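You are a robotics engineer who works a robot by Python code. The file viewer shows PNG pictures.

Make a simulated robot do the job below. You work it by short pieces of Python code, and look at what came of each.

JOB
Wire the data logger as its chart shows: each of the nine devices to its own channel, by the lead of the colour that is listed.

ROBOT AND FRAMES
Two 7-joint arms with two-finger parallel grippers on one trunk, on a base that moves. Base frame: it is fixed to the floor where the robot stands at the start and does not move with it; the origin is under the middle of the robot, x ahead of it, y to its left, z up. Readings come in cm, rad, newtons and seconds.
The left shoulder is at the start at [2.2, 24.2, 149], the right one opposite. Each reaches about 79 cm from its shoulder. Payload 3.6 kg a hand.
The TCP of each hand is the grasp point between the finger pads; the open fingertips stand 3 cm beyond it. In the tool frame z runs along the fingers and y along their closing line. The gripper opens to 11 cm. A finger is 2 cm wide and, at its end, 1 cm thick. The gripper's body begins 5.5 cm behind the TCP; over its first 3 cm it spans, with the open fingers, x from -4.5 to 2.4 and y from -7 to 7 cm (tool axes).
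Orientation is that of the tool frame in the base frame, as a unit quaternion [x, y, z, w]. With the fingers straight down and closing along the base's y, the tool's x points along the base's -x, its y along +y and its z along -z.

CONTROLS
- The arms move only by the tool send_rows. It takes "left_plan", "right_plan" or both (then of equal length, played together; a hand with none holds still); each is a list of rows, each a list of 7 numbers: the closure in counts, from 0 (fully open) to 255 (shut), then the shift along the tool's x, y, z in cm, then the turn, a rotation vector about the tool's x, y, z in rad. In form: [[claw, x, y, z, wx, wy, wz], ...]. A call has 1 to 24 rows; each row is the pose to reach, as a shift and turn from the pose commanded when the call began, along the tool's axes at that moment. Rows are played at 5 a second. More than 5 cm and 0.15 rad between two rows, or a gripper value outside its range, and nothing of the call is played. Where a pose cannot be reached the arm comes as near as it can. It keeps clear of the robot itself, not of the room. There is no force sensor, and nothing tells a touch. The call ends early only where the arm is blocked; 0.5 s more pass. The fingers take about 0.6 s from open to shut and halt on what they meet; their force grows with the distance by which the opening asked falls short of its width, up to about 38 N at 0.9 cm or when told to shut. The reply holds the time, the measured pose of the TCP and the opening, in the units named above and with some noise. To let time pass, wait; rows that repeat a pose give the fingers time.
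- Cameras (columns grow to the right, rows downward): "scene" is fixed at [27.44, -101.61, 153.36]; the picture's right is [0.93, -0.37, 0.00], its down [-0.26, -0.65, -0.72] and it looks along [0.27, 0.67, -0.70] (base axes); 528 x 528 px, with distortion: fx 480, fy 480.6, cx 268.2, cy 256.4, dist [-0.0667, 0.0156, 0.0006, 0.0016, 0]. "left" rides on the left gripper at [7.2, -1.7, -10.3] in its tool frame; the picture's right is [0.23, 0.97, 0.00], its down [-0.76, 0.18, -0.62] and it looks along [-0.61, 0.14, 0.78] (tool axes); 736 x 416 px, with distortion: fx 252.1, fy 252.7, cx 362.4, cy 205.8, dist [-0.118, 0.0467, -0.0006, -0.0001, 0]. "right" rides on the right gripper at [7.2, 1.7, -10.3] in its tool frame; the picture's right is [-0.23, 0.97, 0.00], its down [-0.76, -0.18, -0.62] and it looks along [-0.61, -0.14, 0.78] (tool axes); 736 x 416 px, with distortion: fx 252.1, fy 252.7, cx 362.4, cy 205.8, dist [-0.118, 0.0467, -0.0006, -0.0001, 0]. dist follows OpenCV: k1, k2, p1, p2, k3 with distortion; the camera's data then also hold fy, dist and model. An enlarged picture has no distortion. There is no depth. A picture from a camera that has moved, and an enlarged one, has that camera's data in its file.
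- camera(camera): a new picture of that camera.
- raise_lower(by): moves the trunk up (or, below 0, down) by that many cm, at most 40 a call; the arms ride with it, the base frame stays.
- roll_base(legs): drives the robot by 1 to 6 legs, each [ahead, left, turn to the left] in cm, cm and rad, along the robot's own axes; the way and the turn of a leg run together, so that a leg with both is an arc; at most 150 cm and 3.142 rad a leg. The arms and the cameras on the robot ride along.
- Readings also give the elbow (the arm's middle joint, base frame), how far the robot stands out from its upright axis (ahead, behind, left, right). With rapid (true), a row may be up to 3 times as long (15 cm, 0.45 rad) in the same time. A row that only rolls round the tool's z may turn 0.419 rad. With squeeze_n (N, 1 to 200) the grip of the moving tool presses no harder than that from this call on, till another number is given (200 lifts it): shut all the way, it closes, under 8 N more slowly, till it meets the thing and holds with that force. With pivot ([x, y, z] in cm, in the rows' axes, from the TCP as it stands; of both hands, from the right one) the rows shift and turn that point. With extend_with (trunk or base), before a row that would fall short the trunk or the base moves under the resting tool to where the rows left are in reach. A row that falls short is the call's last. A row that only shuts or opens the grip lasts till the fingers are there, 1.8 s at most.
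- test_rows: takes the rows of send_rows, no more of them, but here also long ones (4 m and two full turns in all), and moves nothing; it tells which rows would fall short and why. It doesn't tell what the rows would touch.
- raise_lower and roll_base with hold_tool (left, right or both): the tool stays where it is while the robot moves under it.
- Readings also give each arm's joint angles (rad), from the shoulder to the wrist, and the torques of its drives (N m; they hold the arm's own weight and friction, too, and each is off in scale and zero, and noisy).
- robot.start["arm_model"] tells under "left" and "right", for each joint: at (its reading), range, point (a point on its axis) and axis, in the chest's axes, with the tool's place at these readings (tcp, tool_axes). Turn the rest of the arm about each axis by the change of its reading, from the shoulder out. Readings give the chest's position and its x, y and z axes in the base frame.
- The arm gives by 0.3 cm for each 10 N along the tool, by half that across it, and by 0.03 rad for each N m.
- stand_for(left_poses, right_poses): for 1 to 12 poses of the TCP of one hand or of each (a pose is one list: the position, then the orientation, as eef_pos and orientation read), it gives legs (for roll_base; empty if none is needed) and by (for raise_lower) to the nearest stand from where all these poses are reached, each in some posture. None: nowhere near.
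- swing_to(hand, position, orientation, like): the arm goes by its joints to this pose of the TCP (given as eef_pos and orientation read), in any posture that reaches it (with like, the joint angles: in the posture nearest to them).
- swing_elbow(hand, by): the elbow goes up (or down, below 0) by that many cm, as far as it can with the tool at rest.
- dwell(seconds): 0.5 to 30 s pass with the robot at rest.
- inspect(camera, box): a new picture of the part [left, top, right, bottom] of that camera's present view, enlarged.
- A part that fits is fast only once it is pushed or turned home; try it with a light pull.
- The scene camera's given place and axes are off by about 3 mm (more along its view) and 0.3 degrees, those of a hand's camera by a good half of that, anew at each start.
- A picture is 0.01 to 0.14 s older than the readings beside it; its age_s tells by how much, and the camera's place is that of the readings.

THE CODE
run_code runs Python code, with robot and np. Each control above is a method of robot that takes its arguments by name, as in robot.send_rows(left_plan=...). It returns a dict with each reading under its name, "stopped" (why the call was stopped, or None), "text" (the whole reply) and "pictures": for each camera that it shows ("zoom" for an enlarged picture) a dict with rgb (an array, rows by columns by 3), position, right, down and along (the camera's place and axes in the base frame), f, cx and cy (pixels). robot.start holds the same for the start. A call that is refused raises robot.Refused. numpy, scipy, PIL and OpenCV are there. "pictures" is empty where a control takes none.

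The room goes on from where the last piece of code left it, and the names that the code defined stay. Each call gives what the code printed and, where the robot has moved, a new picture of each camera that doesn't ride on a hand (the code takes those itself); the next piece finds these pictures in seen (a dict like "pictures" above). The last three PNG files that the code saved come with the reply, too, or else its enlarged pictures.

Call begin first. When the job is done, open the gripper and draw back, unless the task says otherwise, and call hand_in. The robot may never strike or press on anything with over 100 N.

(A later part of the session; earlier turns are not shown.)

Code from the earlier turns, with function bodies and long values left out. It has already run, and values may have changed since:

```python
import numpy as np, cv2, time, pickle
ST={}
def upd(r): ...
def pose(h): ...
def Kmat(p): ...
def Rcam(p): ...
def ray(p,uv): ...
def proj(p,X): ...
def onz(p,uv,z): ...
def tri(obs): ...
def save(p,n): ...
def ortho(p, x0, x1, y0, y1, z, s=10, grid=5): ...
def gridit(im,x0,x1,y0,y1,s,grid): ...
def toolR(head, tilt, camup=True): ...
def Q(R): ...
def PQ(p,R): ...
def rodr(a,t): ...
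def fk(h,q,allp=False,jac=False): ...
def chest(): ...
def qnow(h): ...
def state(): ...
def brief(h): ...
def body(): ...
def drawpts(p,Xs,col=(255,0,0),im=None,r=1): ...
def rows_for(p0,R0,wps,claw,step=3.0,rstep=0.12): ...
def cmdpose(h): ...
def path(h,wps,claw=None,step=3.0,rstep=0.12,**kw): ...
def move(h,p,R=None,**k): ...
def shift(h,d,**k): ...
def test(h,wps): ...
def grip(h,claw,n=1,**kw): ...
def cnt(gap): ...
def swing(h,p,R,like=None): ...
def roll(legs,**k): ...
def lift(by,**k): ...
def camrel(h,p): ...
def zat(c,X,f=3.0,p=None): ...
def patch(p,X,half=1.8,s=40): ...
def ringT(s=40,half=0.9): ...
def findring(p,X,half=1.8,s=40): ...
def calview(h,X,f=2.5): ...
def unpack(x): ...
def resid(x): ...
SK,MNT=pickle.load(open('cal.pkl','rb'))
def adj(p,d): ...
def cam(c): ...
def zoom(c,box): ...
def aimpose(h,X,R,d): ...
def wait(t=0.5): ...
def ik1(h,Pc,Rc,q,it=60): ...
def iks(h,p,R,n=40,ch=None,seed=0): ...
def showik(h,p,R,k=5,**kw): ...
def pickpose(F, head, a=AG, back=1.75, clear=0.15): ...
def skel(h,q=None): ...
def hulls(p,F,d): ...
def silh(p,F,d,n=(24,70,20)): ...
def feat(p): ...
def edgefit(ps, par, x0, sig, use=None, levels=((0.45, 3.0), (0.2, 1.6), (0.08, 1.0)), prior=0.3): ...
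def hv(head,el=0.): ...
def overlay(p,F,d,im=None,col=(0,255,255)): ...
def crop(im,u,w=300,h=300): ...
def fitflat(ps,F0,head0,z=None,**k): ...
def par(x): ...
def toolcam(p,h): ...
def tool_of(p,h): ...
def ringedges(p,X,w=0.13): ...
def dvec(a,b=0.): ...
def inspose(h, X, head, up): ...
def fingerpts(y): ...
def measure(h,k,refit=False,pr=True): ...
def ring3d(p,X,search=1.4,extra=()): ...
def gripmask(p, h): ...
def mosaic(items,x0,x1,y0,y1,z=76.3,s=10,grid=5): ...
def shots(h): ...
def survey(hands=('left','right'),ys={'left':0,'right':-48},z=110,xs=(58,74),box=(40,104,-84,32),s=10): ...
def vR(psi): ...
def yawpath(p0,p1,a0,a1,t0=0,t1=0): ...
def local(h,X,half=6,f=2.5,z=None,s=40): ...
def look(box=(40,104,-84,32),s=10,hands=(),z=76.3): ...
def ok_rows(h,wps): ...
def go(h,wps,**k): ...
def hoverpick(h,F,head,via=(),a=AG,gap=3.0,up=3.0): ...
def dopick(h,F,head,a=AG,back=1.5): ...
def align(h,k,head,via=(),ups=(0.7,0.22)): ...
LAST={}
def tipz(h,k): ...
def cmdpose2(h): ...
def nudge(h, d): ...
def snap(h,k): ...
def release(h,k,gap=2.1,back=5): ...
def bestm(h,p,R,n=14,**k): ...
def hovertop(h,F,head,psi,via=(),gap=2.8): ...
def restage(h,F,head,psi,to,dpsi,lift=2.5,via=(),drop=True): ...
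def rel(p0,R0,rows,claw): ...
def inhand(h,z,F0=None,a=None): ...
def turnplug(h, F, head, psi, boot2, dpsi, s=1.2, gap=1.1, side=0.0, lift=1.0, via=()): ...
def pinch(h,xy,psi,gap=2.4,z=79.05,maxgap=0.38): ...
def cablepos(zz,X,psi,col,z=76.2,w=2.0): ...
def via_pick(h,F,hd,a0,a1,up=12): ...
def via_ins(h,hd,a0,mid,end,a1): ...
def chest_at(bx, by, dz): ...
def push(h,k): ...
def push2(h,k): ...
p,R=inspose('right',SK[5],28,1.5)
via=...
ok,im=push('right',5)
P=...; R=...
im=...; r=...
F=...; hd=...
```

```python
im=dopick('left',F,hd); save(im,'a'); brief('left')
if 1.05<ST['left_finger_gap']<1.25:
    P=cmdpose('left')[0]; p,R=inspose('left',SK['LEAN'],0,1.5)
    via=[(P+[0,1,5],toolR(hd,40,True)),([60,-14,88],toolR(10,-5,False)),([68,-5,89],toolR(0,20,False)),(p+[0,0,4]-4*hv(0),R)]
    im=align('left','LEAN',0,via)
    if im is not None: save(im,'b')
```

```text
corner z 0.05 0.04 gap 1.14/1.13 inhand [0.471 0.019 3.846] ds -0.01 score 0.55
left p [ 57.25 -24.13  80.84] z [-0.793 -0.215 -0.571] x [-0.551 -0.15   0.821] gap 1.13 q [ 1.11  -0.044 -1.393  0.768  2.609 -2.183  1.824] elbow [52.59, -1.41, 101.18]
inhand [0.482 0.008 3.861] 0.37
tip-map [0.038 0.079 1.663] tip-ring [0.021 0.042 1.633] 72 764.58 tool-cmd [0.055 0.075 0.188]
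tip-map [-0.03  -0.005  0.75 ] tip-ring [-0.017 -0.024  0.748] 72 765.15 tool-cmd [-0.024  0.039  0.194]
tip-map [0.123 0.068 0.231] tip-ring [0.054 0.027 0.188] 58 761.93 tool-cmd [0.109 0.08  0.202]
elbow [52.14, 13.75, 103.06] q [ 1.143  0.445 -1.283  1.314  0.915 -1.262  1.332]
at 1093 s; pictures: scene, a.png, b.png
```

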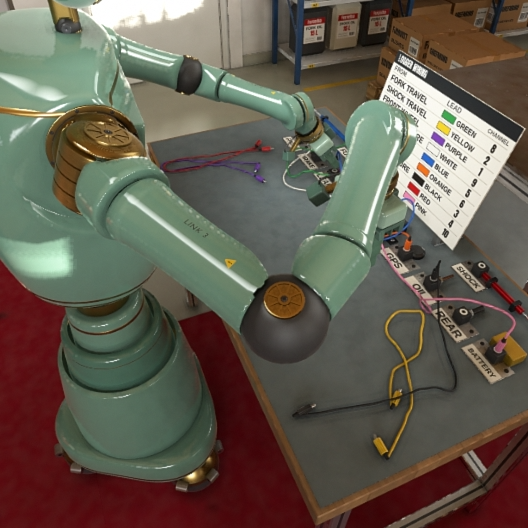

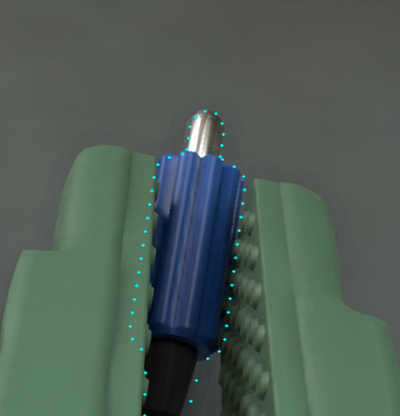

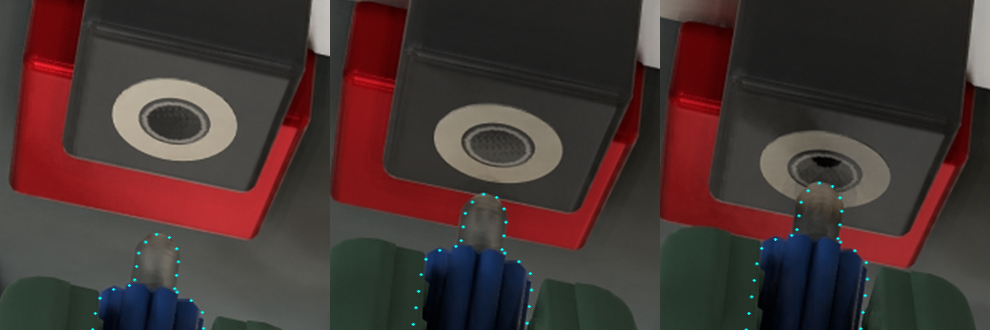

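```python
ok,im=push('left','LEAN'); print(ok); save(im,'a')
if ok:
    a=release('left','LEAN'); P,R=cmdpose('left'); go('left',[(P-4*R[:,2]+[0,0,5],R),([74,-16,103],vR(-10))]); grip('left',0); wait()
    it=shots('left'); save(zat('left',SK[8]+[0,0,3],2.2)['rgb'][::-1,::-1],'b'); go('left',[([62,12,100],vR(0))]); wait(); it+=shots('left');  go('left',[([50,14,96],vR(0))]); wait(); it+=shots('left'); save(mosaic(it,40,96,-44,32,s=12),'c')
```

```text
enter [ 0.085  0.08  -0.281] give [0.084 0.067 0.188]
push [ 0.025  0.052 -0.572] give [0.024 0.057 0.448] gap 1.13
push [ 0.037 -0.058 -0.975] give [ 0.044 -0.053  0.348] gap 1.13
push [ 0.015  0.131 -1.021] give [0.014 0.127 0.548] gap 1.13
pull [ 0.011  0.132 -1.02 ] give [ 0.054  0.137 -0.2  ]
True
at 1111 s; pictures: scene, a.png, b.png, c.png
```

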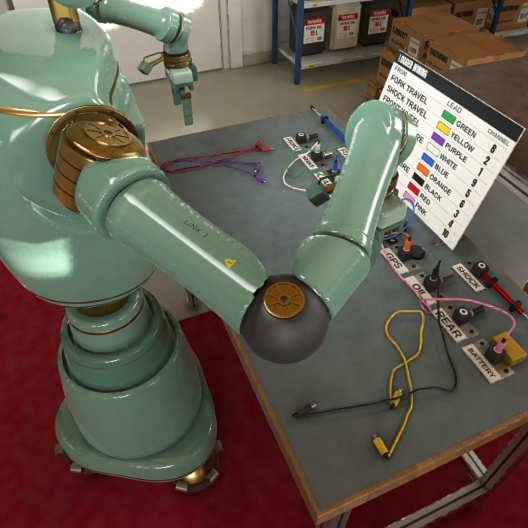

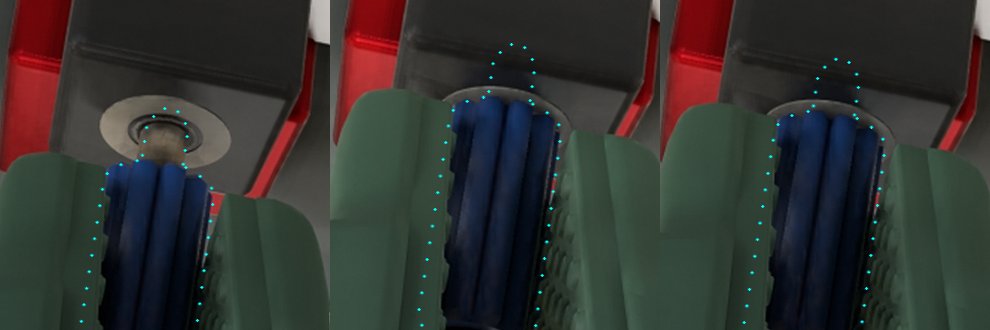

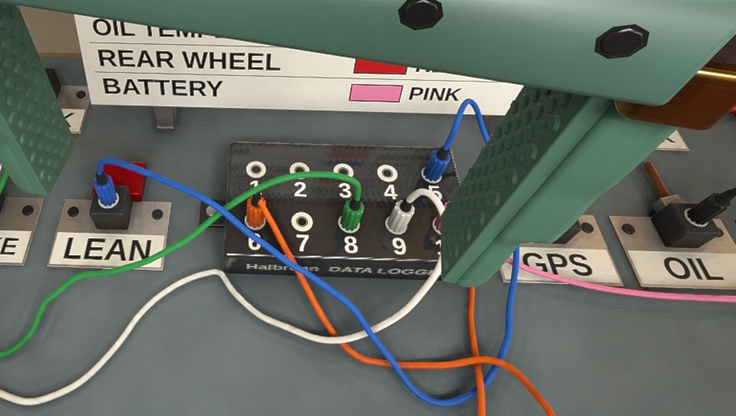

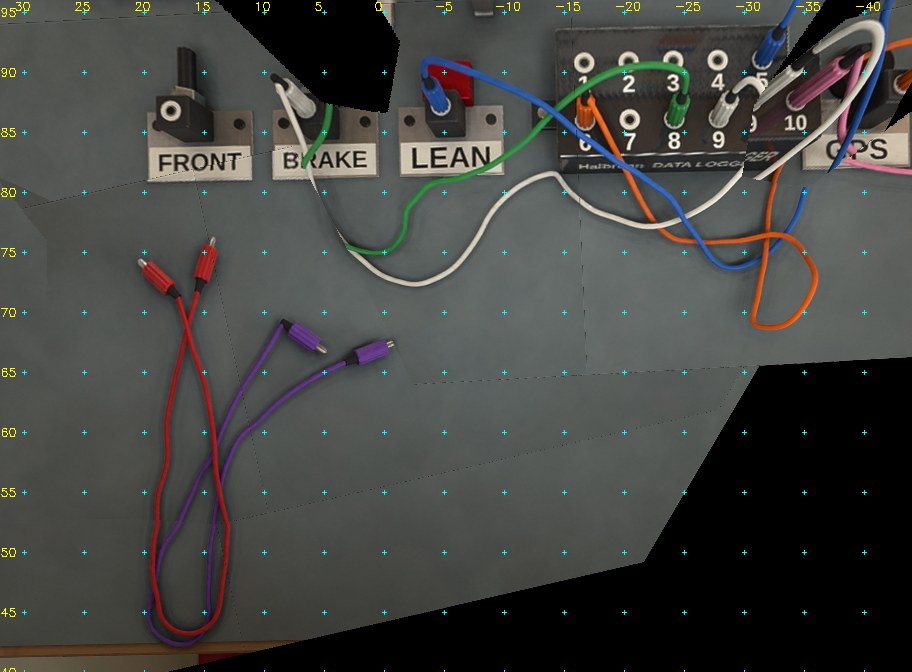

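```python
go('left',[([53,18.8,87],vR(0))],claw=cnt(6)); wait(); zz=zat('left',[54,18.8,76.2],2)
xy,ps=cablepos(zz,(54.3,18.8),0,lambda v:v[:,0]-(v[:,1]+v[:,2])/2,z=76.25,w=1.2); print(xy,ps)
g=pinch('left',xy,ps,gap=1.6)
if g:
    ok=go('left',[([55,18,88],None),([58,16,100],toolR(0,15,False))],step=1.3); wait(); print(ST['left_finger_gap'])
    a=zoom('scene',[130,60,330,260])['rgb']
    ok=ok and ST['left_finger_gap']>.15 and go('left',[([61,13,113],toolR(-10,40,False)),([63,10,126],toolR(-20,60,False))],step=1.3); wait(1.5); brief('left')
    b=zoom('scene',[130,30,330,230])['rgb']; save(np.hstack([a,b]),'a')
```

```text
cable offsets [0.24 0.23 0.12]
[54.3   18.997] -4.289153328819022
at [54.23 18.9  79.19] cmd z 78.95
gap 0.28 z 79.15
0.25
left p [ 63.1   10.09 126.07] z [ 0.815 -0.295 -0.499] x [-0.467  0.175 -0.867] gap 0.25 q [ 1.548  1.517 -0.707  2.318  1.923 -1.374  0.941] elbow [30.42, 33.9, 120.29]
at 1132 s; pictures: scene, a.png
```

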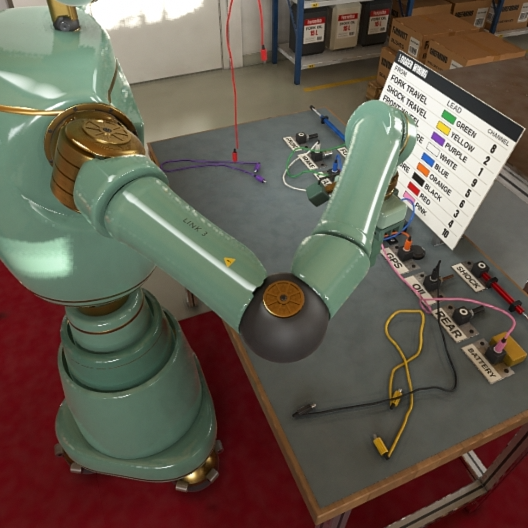

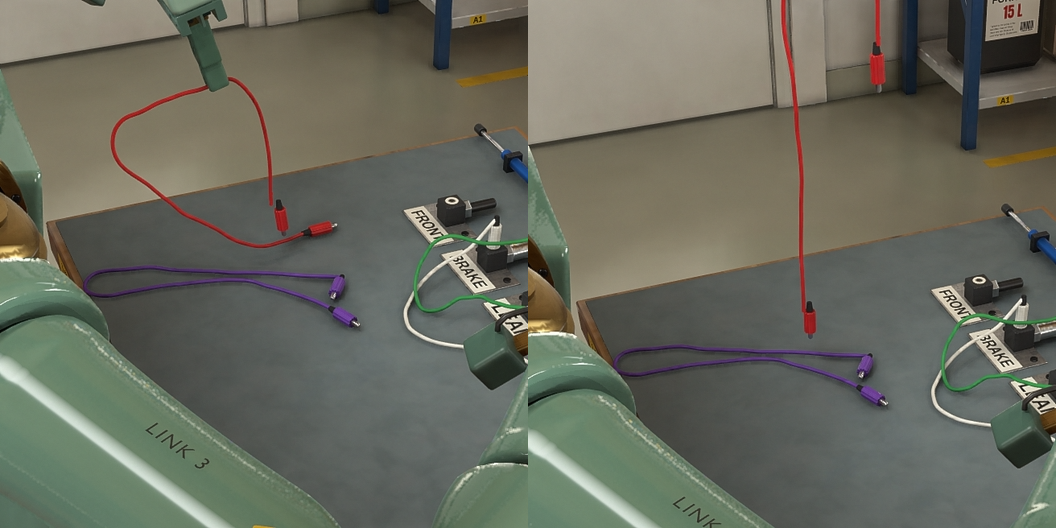

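```python
go('right',[([60,-62,103],vR(10))]); shift('left',[-3,0,1.5],step=1)
roll([[-2,-22,0]]); wait(3)
wps=[([60,-14,123],toolR(-20,55,False)),([59,-18,116],toolR(-25,45,False)),([56,-31,102],toolR(-35,30,False)),([58,-43,90],toolR(-45,15,False)),([61,-53,80.5],toolR(-50,0,False))]
if ok_rows('left',wps):
    ok=path('left',wps,step=1.2); wait()
    if ok:
        move('left',[61,-53,79.5]); grip('left',cnt(3.5)); go('left',[([61,-53,86],None),([54,-34,100],vR(-10))]); grip('left',0); wait()
        it=shots('left'); save(mosaic(it,44,82,-64,-4,s=14),'a')
```

```text
base [17.12, -43.33, -0.011] chest [22.59, -43.42, 119.26] [0.145, -0.0016, 0.9894] travel [-30.3, 46.0] t 1139.9
left left hand would fall short: row 3, 4 (row 3: joint 4 at its end (1 is at the shoulder); short by 5.8 cm and 0.105 rad; another posture of the arm reaches the last pose; with extend_with the robot looks for a place from which the rows are in reach)
at 1144 s; pictures: scene
```

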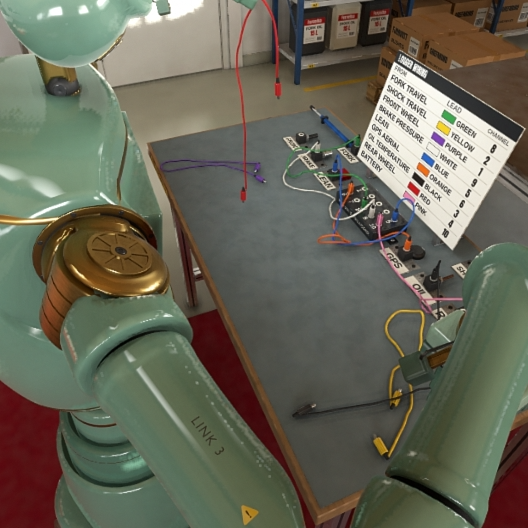

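```python
wps=[([62,-14,123],toolR(-15,45,False)),([62,-18,116],toolR(-15,35,False)),([59,-31,102],toolR(-25,15,False)),([59,-43,90],toolR(-40,8,False)),([61,-53,80.5],toolR(-50,0,False))]
if ok_rows('left',wps):
    ok=path('left',wps,step=1.2); wait()
    if ok:
        move('left',[61,-53,79.5]); grip('left',cnt(3.5)); go('left',[([61,-53,86],None),([55,-34,100],vR(-10))]); grip('left',0); wait()
        it=shots('left'); save(mosaic(it,44,82,-64,-4,s=14),'a')
```

```text
at 1166 s; pictures: scene, a.png
```

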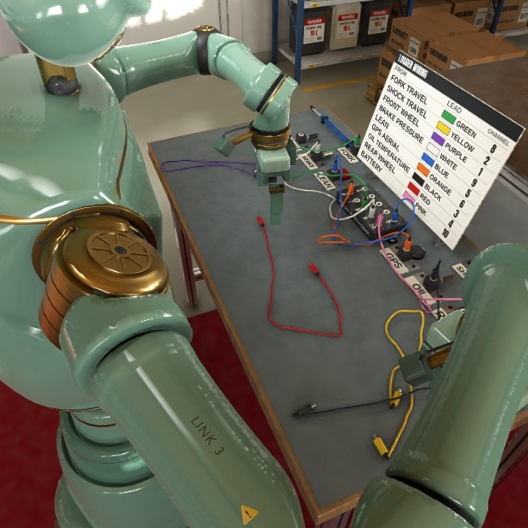

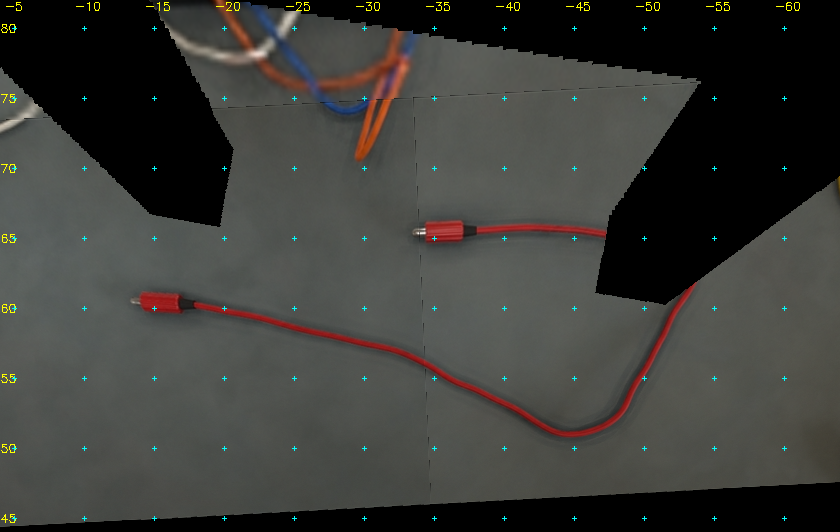

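```python
go('left',[([60,-8,102],vR(0))])
roll([[2.5,19,0.009]])
FA,hA=np.array([65.5,-34.4,76.58]),91
p,R=pickpose(FA,hA,back=1.5,clear=0)
r=hoverpick('right',FA,hA,via=[([66,-48,94],vR(-30)),([66,-42,91],toolR(-70,-30,False))],gap=2.6)
if r:
    F,hd,im0=r
    im=dopick('right',F,hd); save(np.hstack([im0[:,168:568],im]),'a'); brief('right')
```

```text
base [20.33, -24.1, -0.001] chest [25.08, -24.21, 119.34] [0.1455, 0.001, 0.9894] travel [-30.3, 46.0] t 1170.7
fit [ 65.075 -34.382  76.58 ] 92.0 0.78 elbow [41.29, -67.62, 98.0] q [ 0.674  0.731 -0.881  1.55   2.133 -1.192  2.131]
corner z -0.07 -0.08 gap 1.15/1.14 inhand [0.368 0.016 3.698] ds -0.19 score 0.52
right p [ 65.27 -37.68  80.97] z [-0.025  0.821 -0.57 ] x [-0.017  0.569  0.822] gap 1.14 q [ 0.668  0.714 -0.888  1.524  2.136 -1.197  2.103] elbow [41.34, -67.32, 97.86]
at 1182 s; pictures: scene, a.png
```

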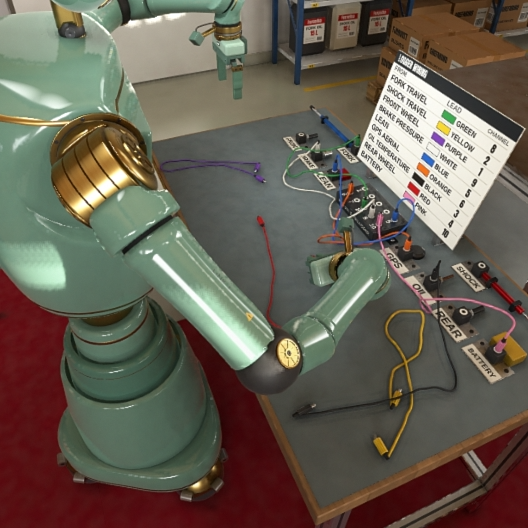

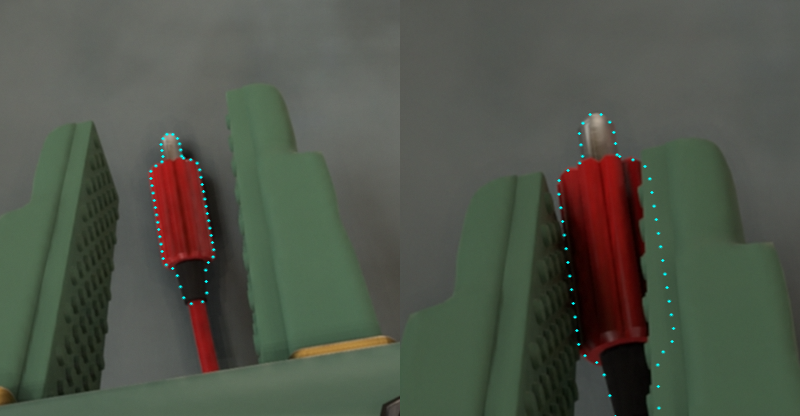

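```python
P=cmdpose('right')[0]; p,R=inspose('right',SK[4],-12,1.5)
via=[(P+[1,-1,5],toolR(hd,42,True)),([68,-38,91],toolR(-55,-15,False)),([74,-33,95],toolR(-20,15,False)),(p+[0,0,7]-3*hv(-12),R)]
im=align('right',4,-12,via)
if im is not None: save(im,'a'); save(zat('right',SK[4]+[0,0,1],2.2)['rgb'][::-1,::-1],'b')
```

```text
inhand [0.376 0.01  3.71 ] 0.44
tip-map [-0.11  -0.061  1.974] tip-ring [-0.043 -0.134  2.047] 72 766.25 tool-cmd [-0.11  -0.062  0.489]
tip-map [0.088 0.056 0.733] tip-ring [0.065 0.028 0.682] 72 765.71 tool-cmd [ 0.045 -0.081  0.594]
tip-map [0.061 0.062 0.175] tip-ring [0.049 0.071 0.189] 67 763.16 tool-cmd [ 0.087 -0.054  0.5  ]
elbow [55.15, -42.09, 106.65] q [ 1.292 -0.11  -1.44   0.668  0.934 -1.258  1.569]
at 1191 s; pictures: scene, a.png, b.png
```

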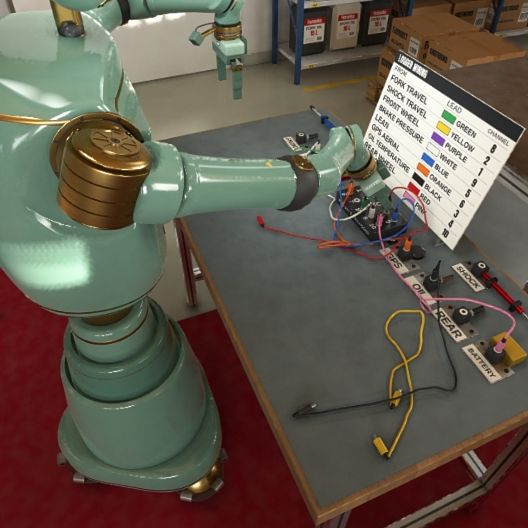

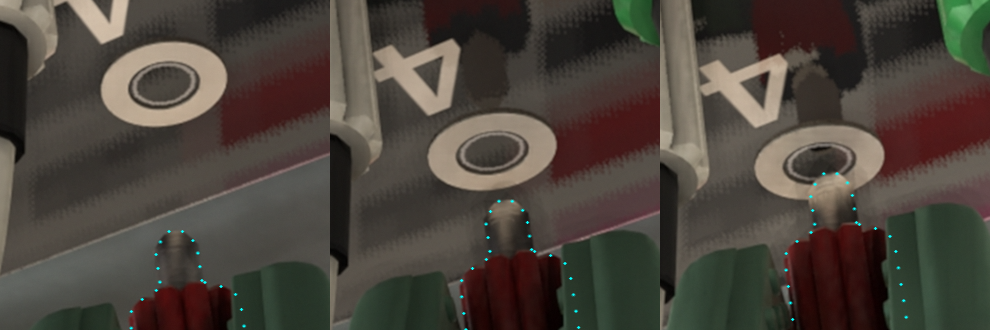

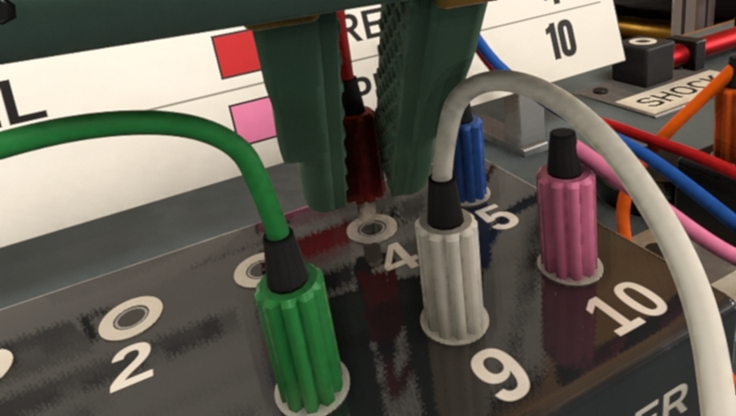

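```python
ok,im=push('right',4); print(ok); save(im,'a')
if ok:
    a=release('right',4,gap=1.95); save(a,'b'); P,R=cmdpose('right'); go('right',[(P-4*R[:,2]+[0,0,6],R),([70,-30,104],vR(0))]); grip('right',0); wait()
    it=shots('right'); go('right',[([58,-24,100],vR(0))]); wait(); it+=shots('right'); save(mosaic(it,50,98,-58,-2,s=13),'c')
```

```text
enter [ 0.06   0.041 -0.19 ] give [-0.031  0.021  0.249]
push [-0.03  -0.009 -0.51 ] give [-0.121 -0.029  0.479] gap 1.14
push [-0.027  0.053 -1.023] give [-0.111  0.031  0.269] gap 1.14
push [ 0.03  -0.018 -1.01 ] give [-0.061 -0.039  0.529] gap 1.14
pull [ 0.02  -0.016 -0.999] give [-0.031 -0.059 -0.19 ]
True
at 1206 s; pictures: scene, a.png, b.png, c.png
```

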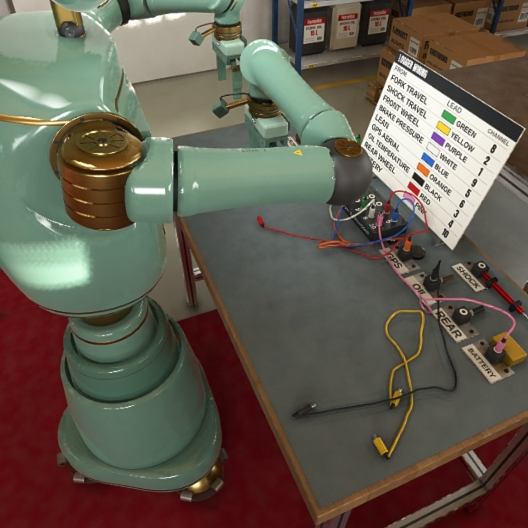

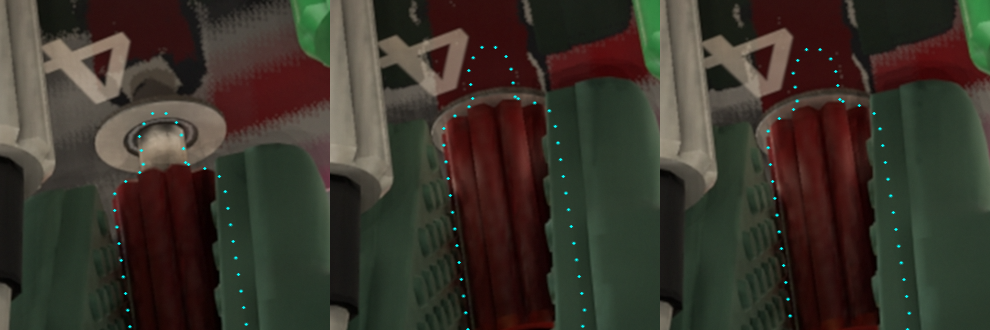

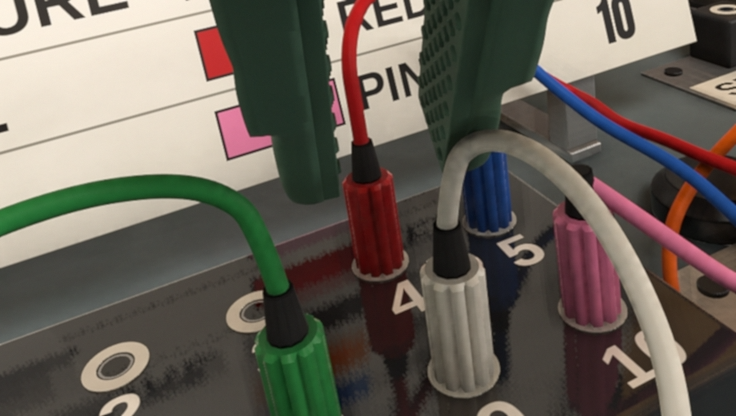

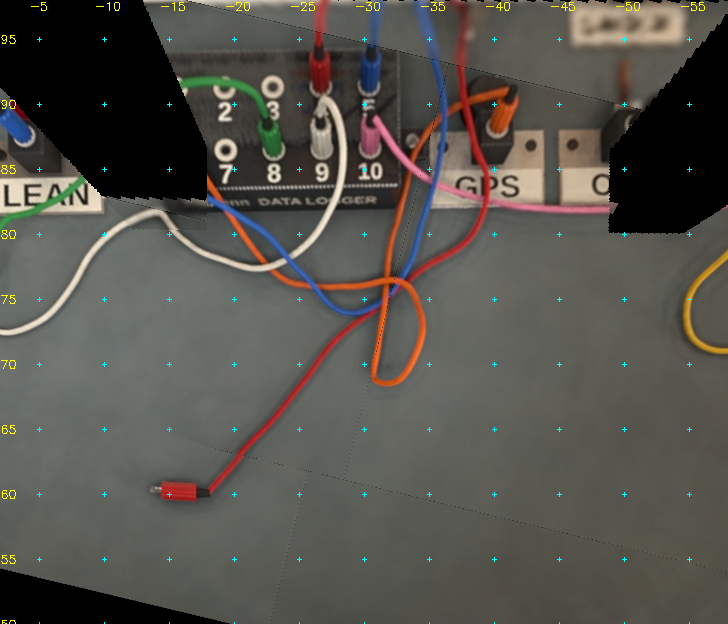

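```python
r=hovertop('right',np.array([50.3,-66,76.58]),0,0,via=[([58,-50,100],vR(0))],gap=4.0)
if r: F,hd,im0=r; save(im0,'a')
```

```text
fit [ 50.202 -65.665  76.58 ] 6.5 0.43 q [ 0.777  1.587 -1.314  2.178  1.473 -1.192  1.049]
at 1211 s; pictures: scene, a.png
```

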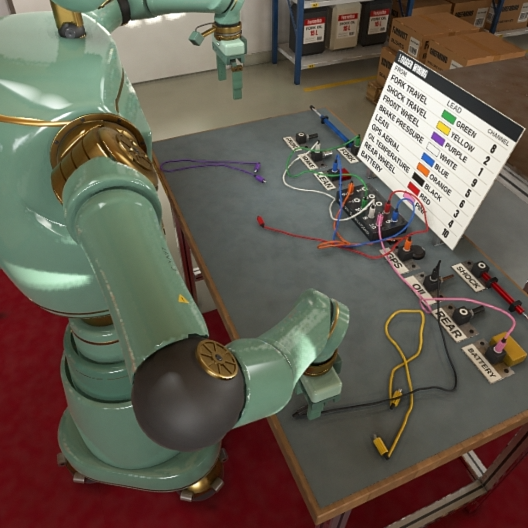

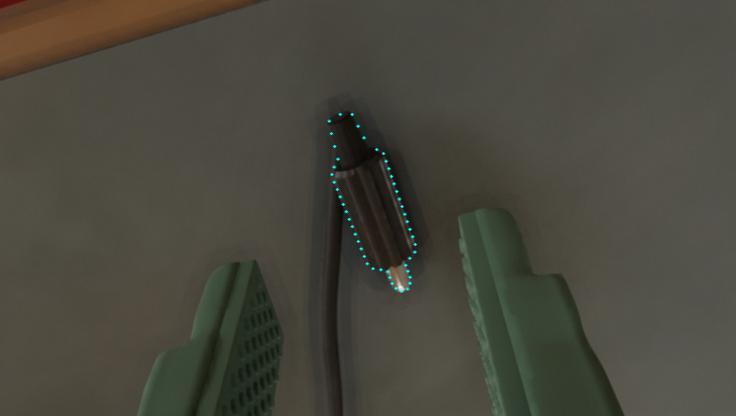

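```python
r=turnplug('right',F,hd,hd,(56,-48),110-hd,s=1.25,gap=1.05,side=0.1,lift=4,via=[(50,-62)])
if r:
    F,hd,im=r; P=cmdpose('right')[0]
    via=[(P+[0,0,6],vR(110))]+yawpath(P+[0,0,6],[62,-48,93],110,-30,0,0)+[([59,-48,91],toolR(-60,-30,False))]
    r=hoverpick('right',F,hd,via=via,gap=2.6)
if r:
    F,hd,im0=r; save(im0,'a')
```

```text
gap 0.38 z 0.28000000000000114
now [ 54.83  -44.891  76.58 ] 114.6 0.36
fit [ 54.84 -45.04  76.58] 114.6 0.34 elbow [40.38, -74.52, 106.69] q [ 0.946  1.052 -1.384  1.59   2.625 -1.388  1.648]
at 1233 s; pictures: scene, a.png
```

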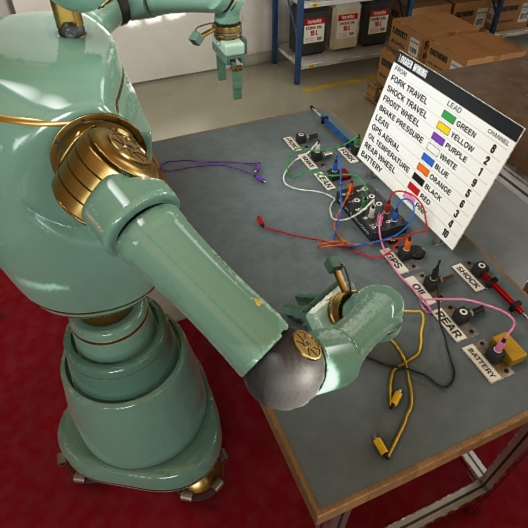

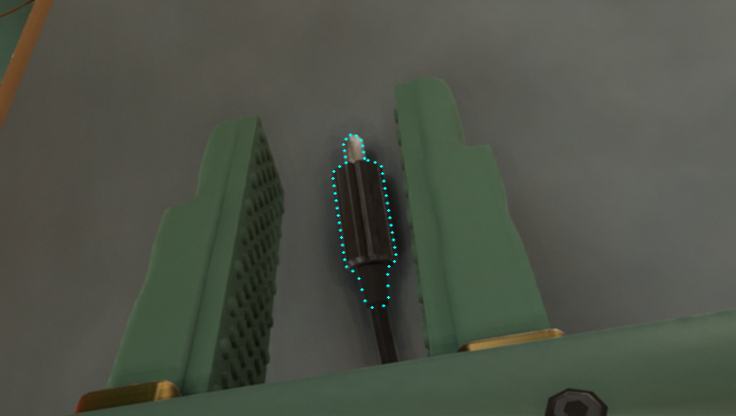

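```python
im=dopick('right',F,hd); save(im,'a'); brief('right')
if 1.05<ST['right_finger_gap']<1.25:
    P=cmdpose('right')[0]; p,R=inspose('right',SK[3],-12,1.5)
    ok=go('right',[(P+[1,-1,5],toolR(hd,42,True)),([61,-50,94],toolR(-50,-12,False)),([66,-48,108],toolR(-25,15,False)),([72,-34,104],toolR(-15,25,False))],step=1.8)
    if ok:
        im=align('right',3,-12,[(p+[0,0,8]-3*hv(-12),R)])
        if im is not None: save(im,'b'); save(zat('right',SK[3]+[0,0,1],2.2)['rgb'][::-1,::-1],'c')
```

```text
corner z 0.02 0.02 gap 1.15/1.15 inhand [0.445 0.011 3.809] ds -0.06 score 0.44
right p [ 56.18 -48.04  80.98] z [-0.341  0.747 -0.57 ] x [-0.238  0.518  0.821] gap 1.15 q [ 0.927  1.033 -1.379  1.557  2.621 -1.391  1.63 ] elbow [40.33, -73.82, 105.98]
inhand [0.46 0.02 3.83] 0.36
tip-map [ 0.195 -0.042  2.133] tip-ring [ 0.074 -0.042  2.039] 72 762.23 tool-cmd [ 0.175 -0.084  0.654]
tip-map [-0.096 -0.012  0.766] tip-ring [-0.079  0.058  0.772] 72 763.91 tool-cmd [-0.039 -0.094  0.626]
tip-map [0.173 0.088 0.131] tip-ring [ 0.07  -0.018  0.085] 67 762.55 tool-cmd [0.142 0.068 0.539]
elbow [54.64, -37.41, 107.85] q [ 1.332 -0.264 -1.539  0.449  1.012 -1.164  1.529]
at 1252 s; pictures: scene, a.png, b.png, c.png
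```

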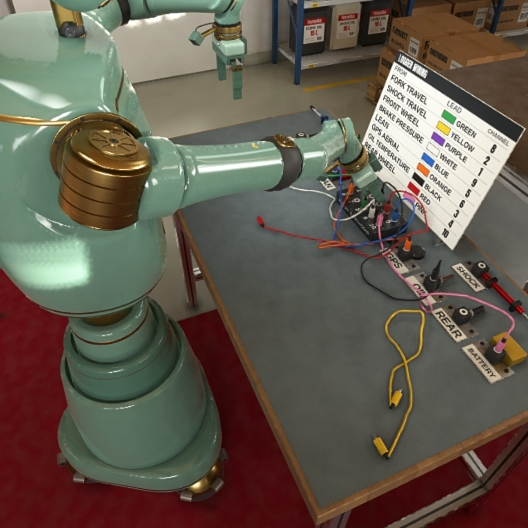

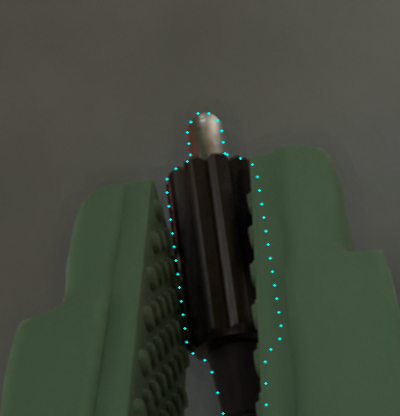

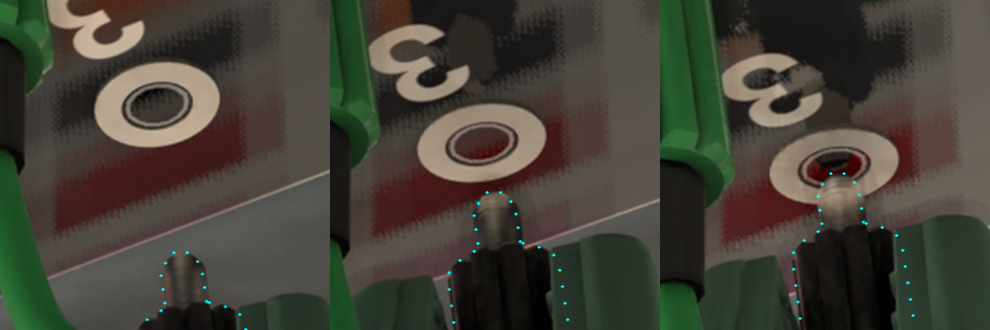

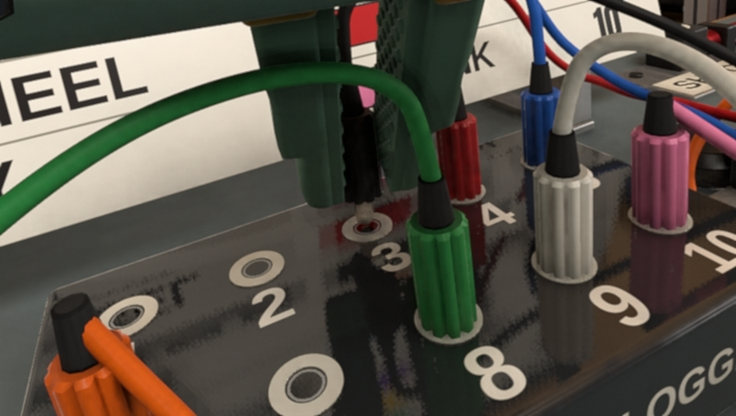

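```python
ok,im=push('right',3); print(ok); save(im,'a')
if ok:
    a=release('right',3,gap=1.95); P,R=cmdpose('right'); go('right',[(P-4*R[:,2]+[0,0,6],R),([72,-34,104],toolR(0,10,False))]); grip('right',0); wait()
    b=zat('right',SK[3]+[0,-3,3],2.2)['rgb'][::-1,::-1]
    go('right',[([72,-58,100],toolR(0,15,False))]); wait(); c=zat('right',SK['REAR']+[2,3,2],2.2)['rgb'][::-1,::-1]; save(np.vstack([b,c]),'b')
    it=shots('right'); go('right',[([58,-64,100],vR(0))]); wait(); it+=shots('right'); save(mosaic(it,50,102,-82,-30,s=13),'c')
```

```text
enter [ 0.003  0.116 -0.31 ] give [0.01  0.062 0.085]
push [-0.02  -0.054 -0.466] give [-0.02  -0.098  0.475] gap 1.15
push [-0.03   0.036 -0.846] give [-0.03  -0.008  0.395] gap 1.15
push [-0.012  0.134 -0.908] give [-0.03   0.092  0.575] gap 1.15
pull [-0.03   0.129 -0.909] give [ 0.02   0.062 -0.19 ]
True
at 1270 s; pictures: scene, a.png, b.png, c.png
```

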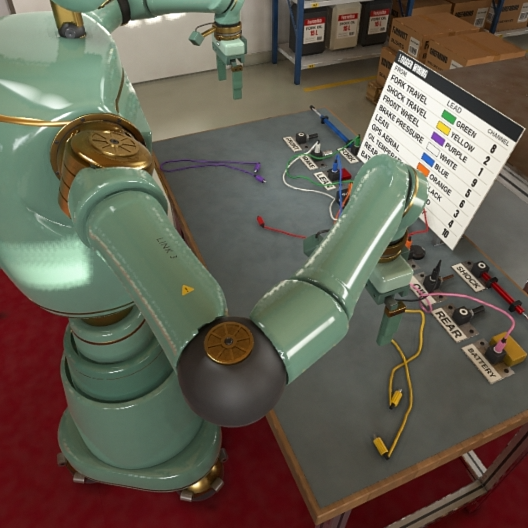

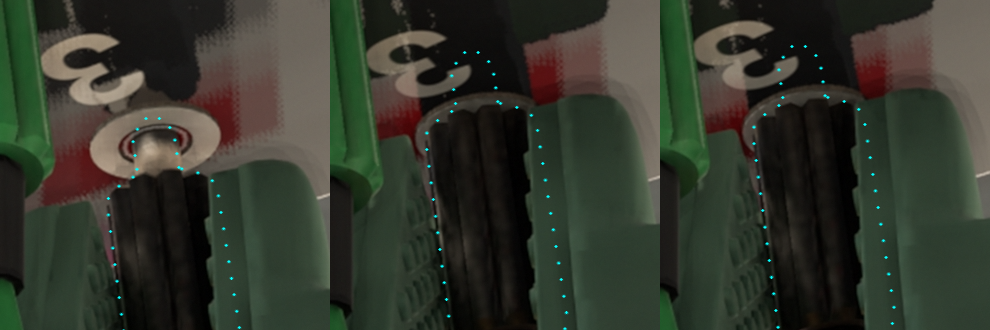

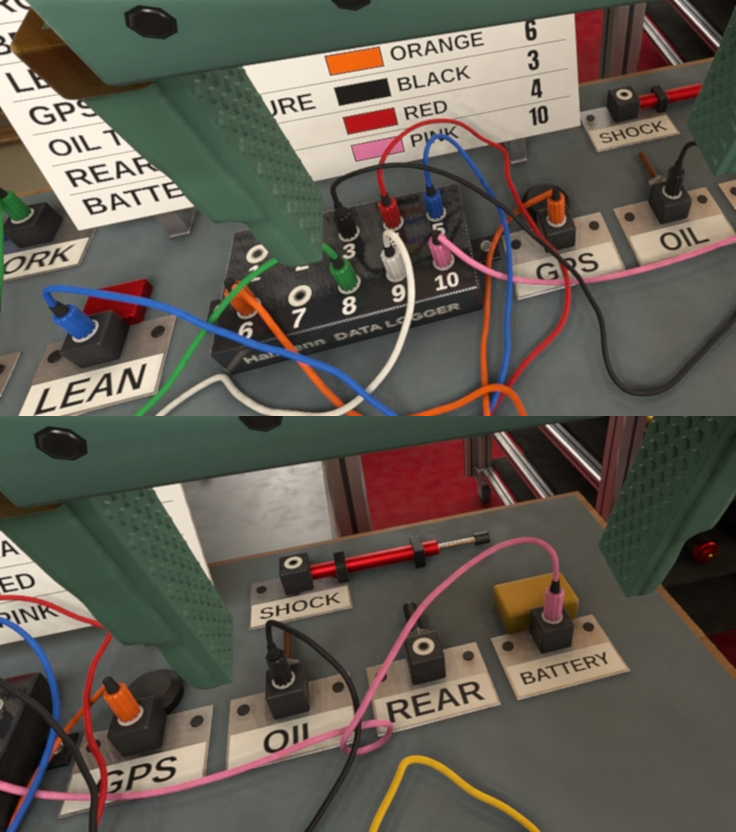

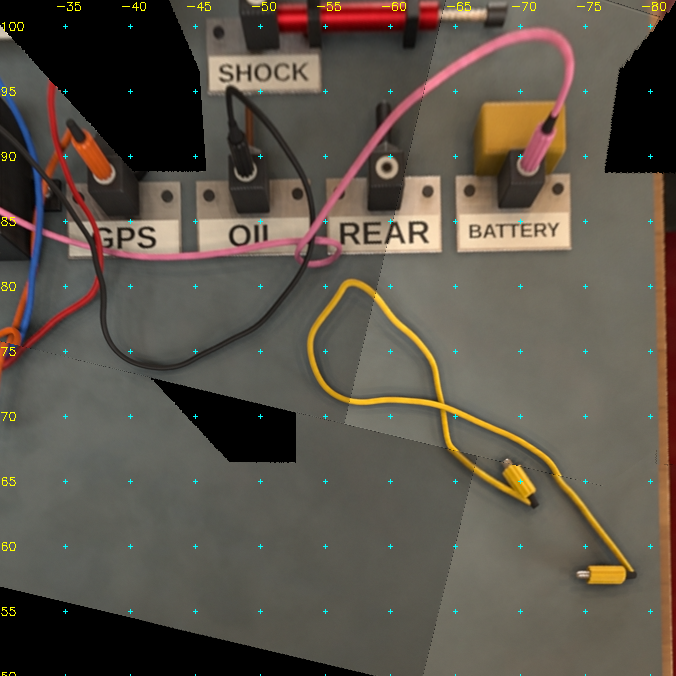

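```python
r=hovertop('right',np.array([57.8,-75.3,76.58]),90,90,via=[([58,-70,94],vR(45))],gap=3.5)
if r:
    F,hd,im0=r; save(im0,'b')
    r=turnplug('right',F,hd,hd,(57,-46),112-hd,s=-0.6,gap=2.0,lift=3)
if r:
    F,hd,im=r; P=cmdpose('right')[0]
    via=[(P+[0,0,6],vR(112))]+yawpath(P+[0,0,6],[62,-46,93],112,-30,0,0)+[([59,-46,91],toolR(-60,-30,False))]
    r=hoverpick('right',F,hd,via=via,gap=2.6)
if r:
    F,hd,im0=r; save(im0,'a')
```

```text
fit [ 57.821 -75.03   76.58 ] 89.5 0.76 q [ 0.927  1.454 -1.276  1.642  1.796 -1.274 -1.005]
gap 1.15 z 0.20000000000000284
now [ 55.841 -42.807  76.58 ] 111.6 0.81
fit [ 55.653 -42.721  76.58 ] 111.5 0.78 elbow [41.24, -73.79, 106.43] q [ 0.983  1.026 -1.44   1.606  2.604 -1.276  1.656]
at 1296 s; pictures: scene, b.png, a.png
```

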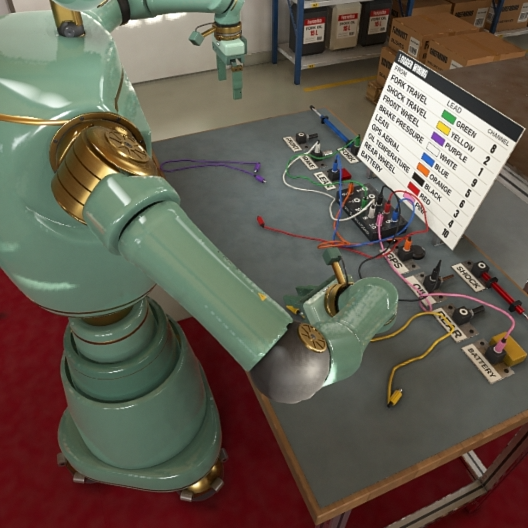

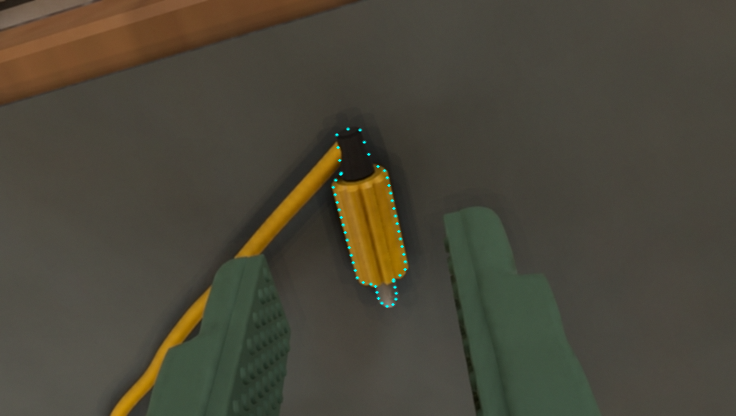

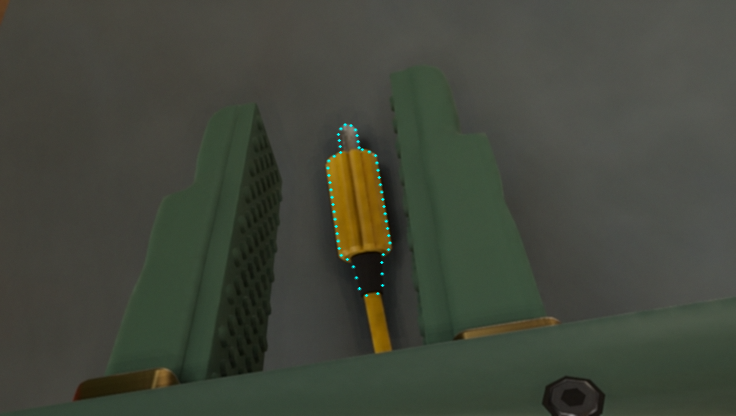

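```python
im=dopick('right',F,hd); save(im,'a'); brief('right')
if 1.05<ST['right_finger_gap']<1.25:
    P=cmdpose('right')[0]; p,R=inspose('right',SK[2],3,1.5)
    ok=go('right',[(P+[1,-1,5],toolR(hd,42,True)),([62,-47,92],toolR(-50,-12,False)),([66,-40,97],toolR(-15,15,False))],step=1.8)
    if ok:
        roll([[1,7,0]])
        im=align('right',2,3,[([76,-24,98],toolR(0,25,False)),(p+[0,0,8]-3*hv(3),R)])
        if im is not None: save(im,'b'); save(zat('right',SK[2]+[0,0,1],2.2)['rgb'][::-1,::-1],'c')
```

```text
corner z -0.03 -0.04 gap 1.16/1.16 inhand [0.452 0.008 3.818] ds -0.05 score 0.54
right p [ 57.1  -46.04  80.95] z [-0.299  0.766 -0.569] x [-0.209  0.53   0.822] gap 1.16 q [ 0.962  1.007 -1.431  1.574  2.606 -1.281  1.639] elbow [41.19, -73.47, 106.2]
base [20.84, -17.27, -0.0] chest [26.16, -16.99, 119.41] [0.1446, 0.0011, 0.9895] travel [-30.4, 45.9] t 1306.4
inhand [0.487 0.014 3.869] 0.26
tip-map [-0.161 -0.074  1.702] tip-ring [-0.187 -0.135  1.761] 72 760.74 tool-cmd [-0.17  -0.095  0.26 ]
tip-map [ 0.134 -0.016  0.775] tip-ring [0.06  0.029 0.714] 72 762.55 tool-cmd [-0.07  -0.176  0.389]
tip-map [0.093 0.081 0.253] tip-ring [-0.     0.003  0.242] 56 759.97 tool-cmd [-0.049 -0.049  0.362]
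elbow [56.94, -41.22, 106.6] q [ 1.314  0.086 -1.541  0.969  1.007 -1.159  1.401]
at 1313 s; pictures: scene, a.png, b.png, c.png
```

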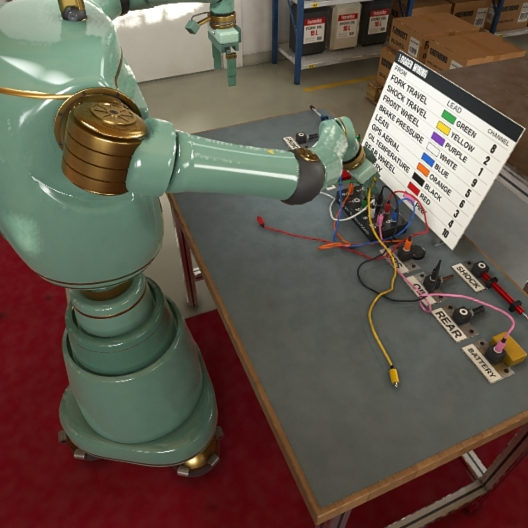

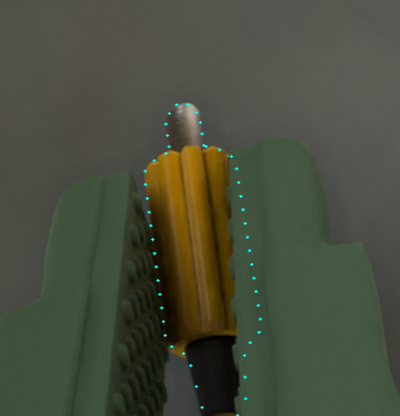

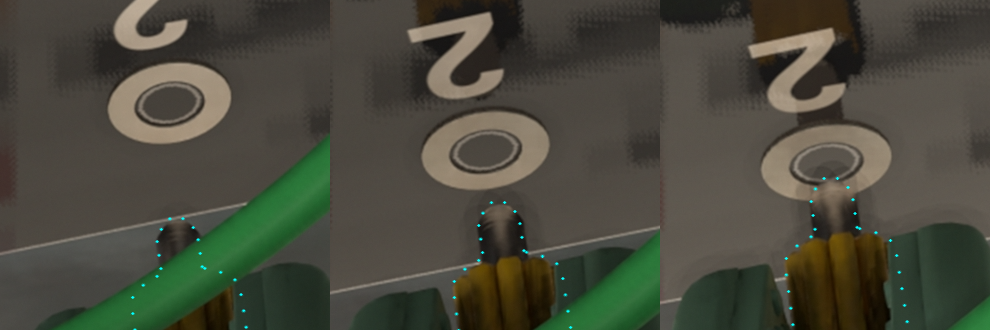

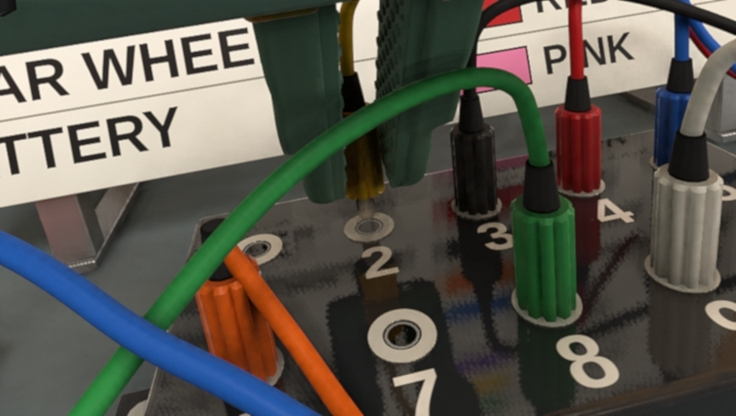

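```python
z,tip,Y,im=measure('right',2,True); LAST['right']=(tip,Y)
ok,im=push('right',2); print(ok); save(im,'a')
if ok:
    a=release('right',2,gap=1.95); save(a,'b'); P,R=cmdpose('right'); go('right',[(P-4*R[:,2]+[0,0,7],R),([70,-34,104],toolR(0,10,False))]); grip('right',0)
    go('right',[([64,-56,100],vR(0))]); wait(); it=shots('right'); save(mosaic(it,54,92,-76,-30,s=14),'c')
```

```text
inhand [0.455 0.002 3.822] 0.43
tip-map [0.171 0.053 0.305] tip-ring [0.041 0.019 0.245] 48 759.63 tool-cmd [ 0.03  -0.059  0.359]
enter [ 0.095  0.039 -0.351] give [ 0.091 -0.091  0.045]
push [ 0.183  0.049 -0.522] give [ 0.161 -0.081  0.415] gap 1.16
push [ 0.083 -0.031 -0.807] give [ 0.071 -0.151  0.435] gap 1.15
push [ 0.064 -0.001 -0.962] give [ 0.041 -0.111  0.525] gap 1.15
pull [ 0.048  0.016 -0.96 ] give [ 0.091 -0.121 -0.19 ]
True
at 1329 s; pictures: scene, a.png, b.png, c.png
```

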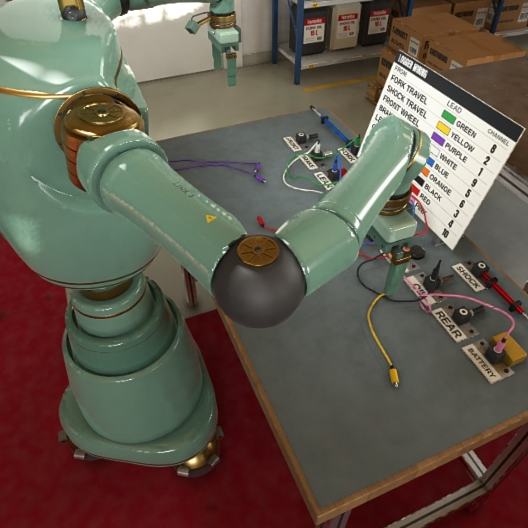

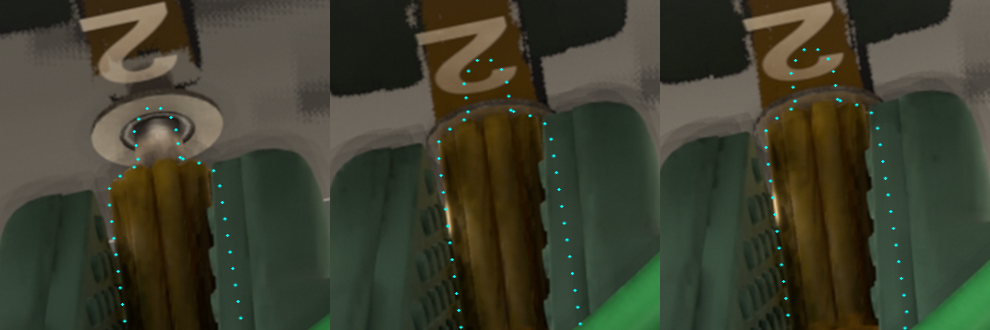

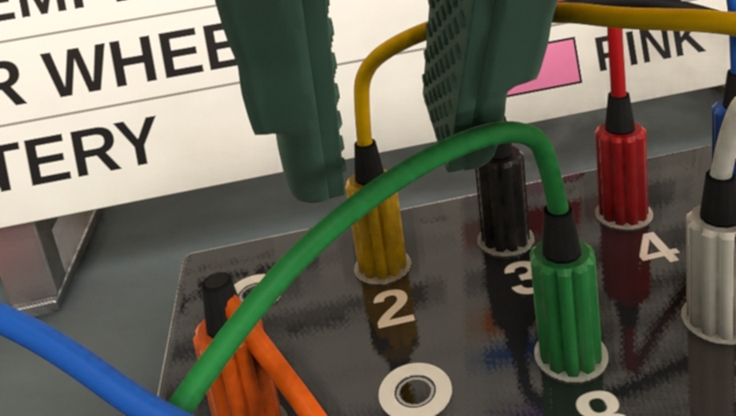

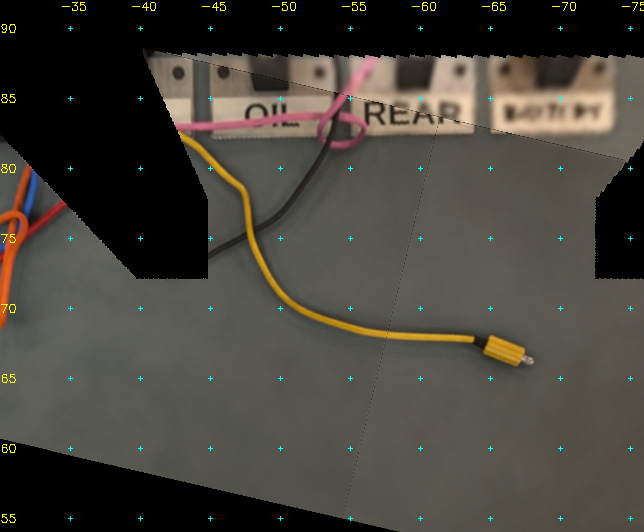

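```python
go('right',[([62,-46,100],vR(0))])
roll([[1,-13,0]])
FA,hA=np.array([66.6,-67.2,76.58]),-107
print(bestm('right',*pickpose(FA,hA),n=20))
r=hoverpick('right',FA,hA,via=[([66,-60,94],vR(45)),([67,-62,91],toolR(73,-30,False))],gap=2.6)
if r:
    F,hd,im0=r; save(im0,'a')
```

```text
base [21.69, -29.81, 0.002] chest [27.16, -30.1, 119.39] [0.1441, 0.0006, 0.9896] travel [-30.4, 45.9] t 1332.0
(0.32247208799560667, array([ 0.532, -0.042, -0.122,  1.232,  0.093, -2.54 , -0.343]))
fit [ 66.472 -67.156  76.58 ] -111.8 0.81 elbow [55.96, -66.82, 108.33] q [ 1.379  0.496 -1.951  1.325  2.046 -2.454  0.658]
at 1337 s; pictures: scene, a.png
```

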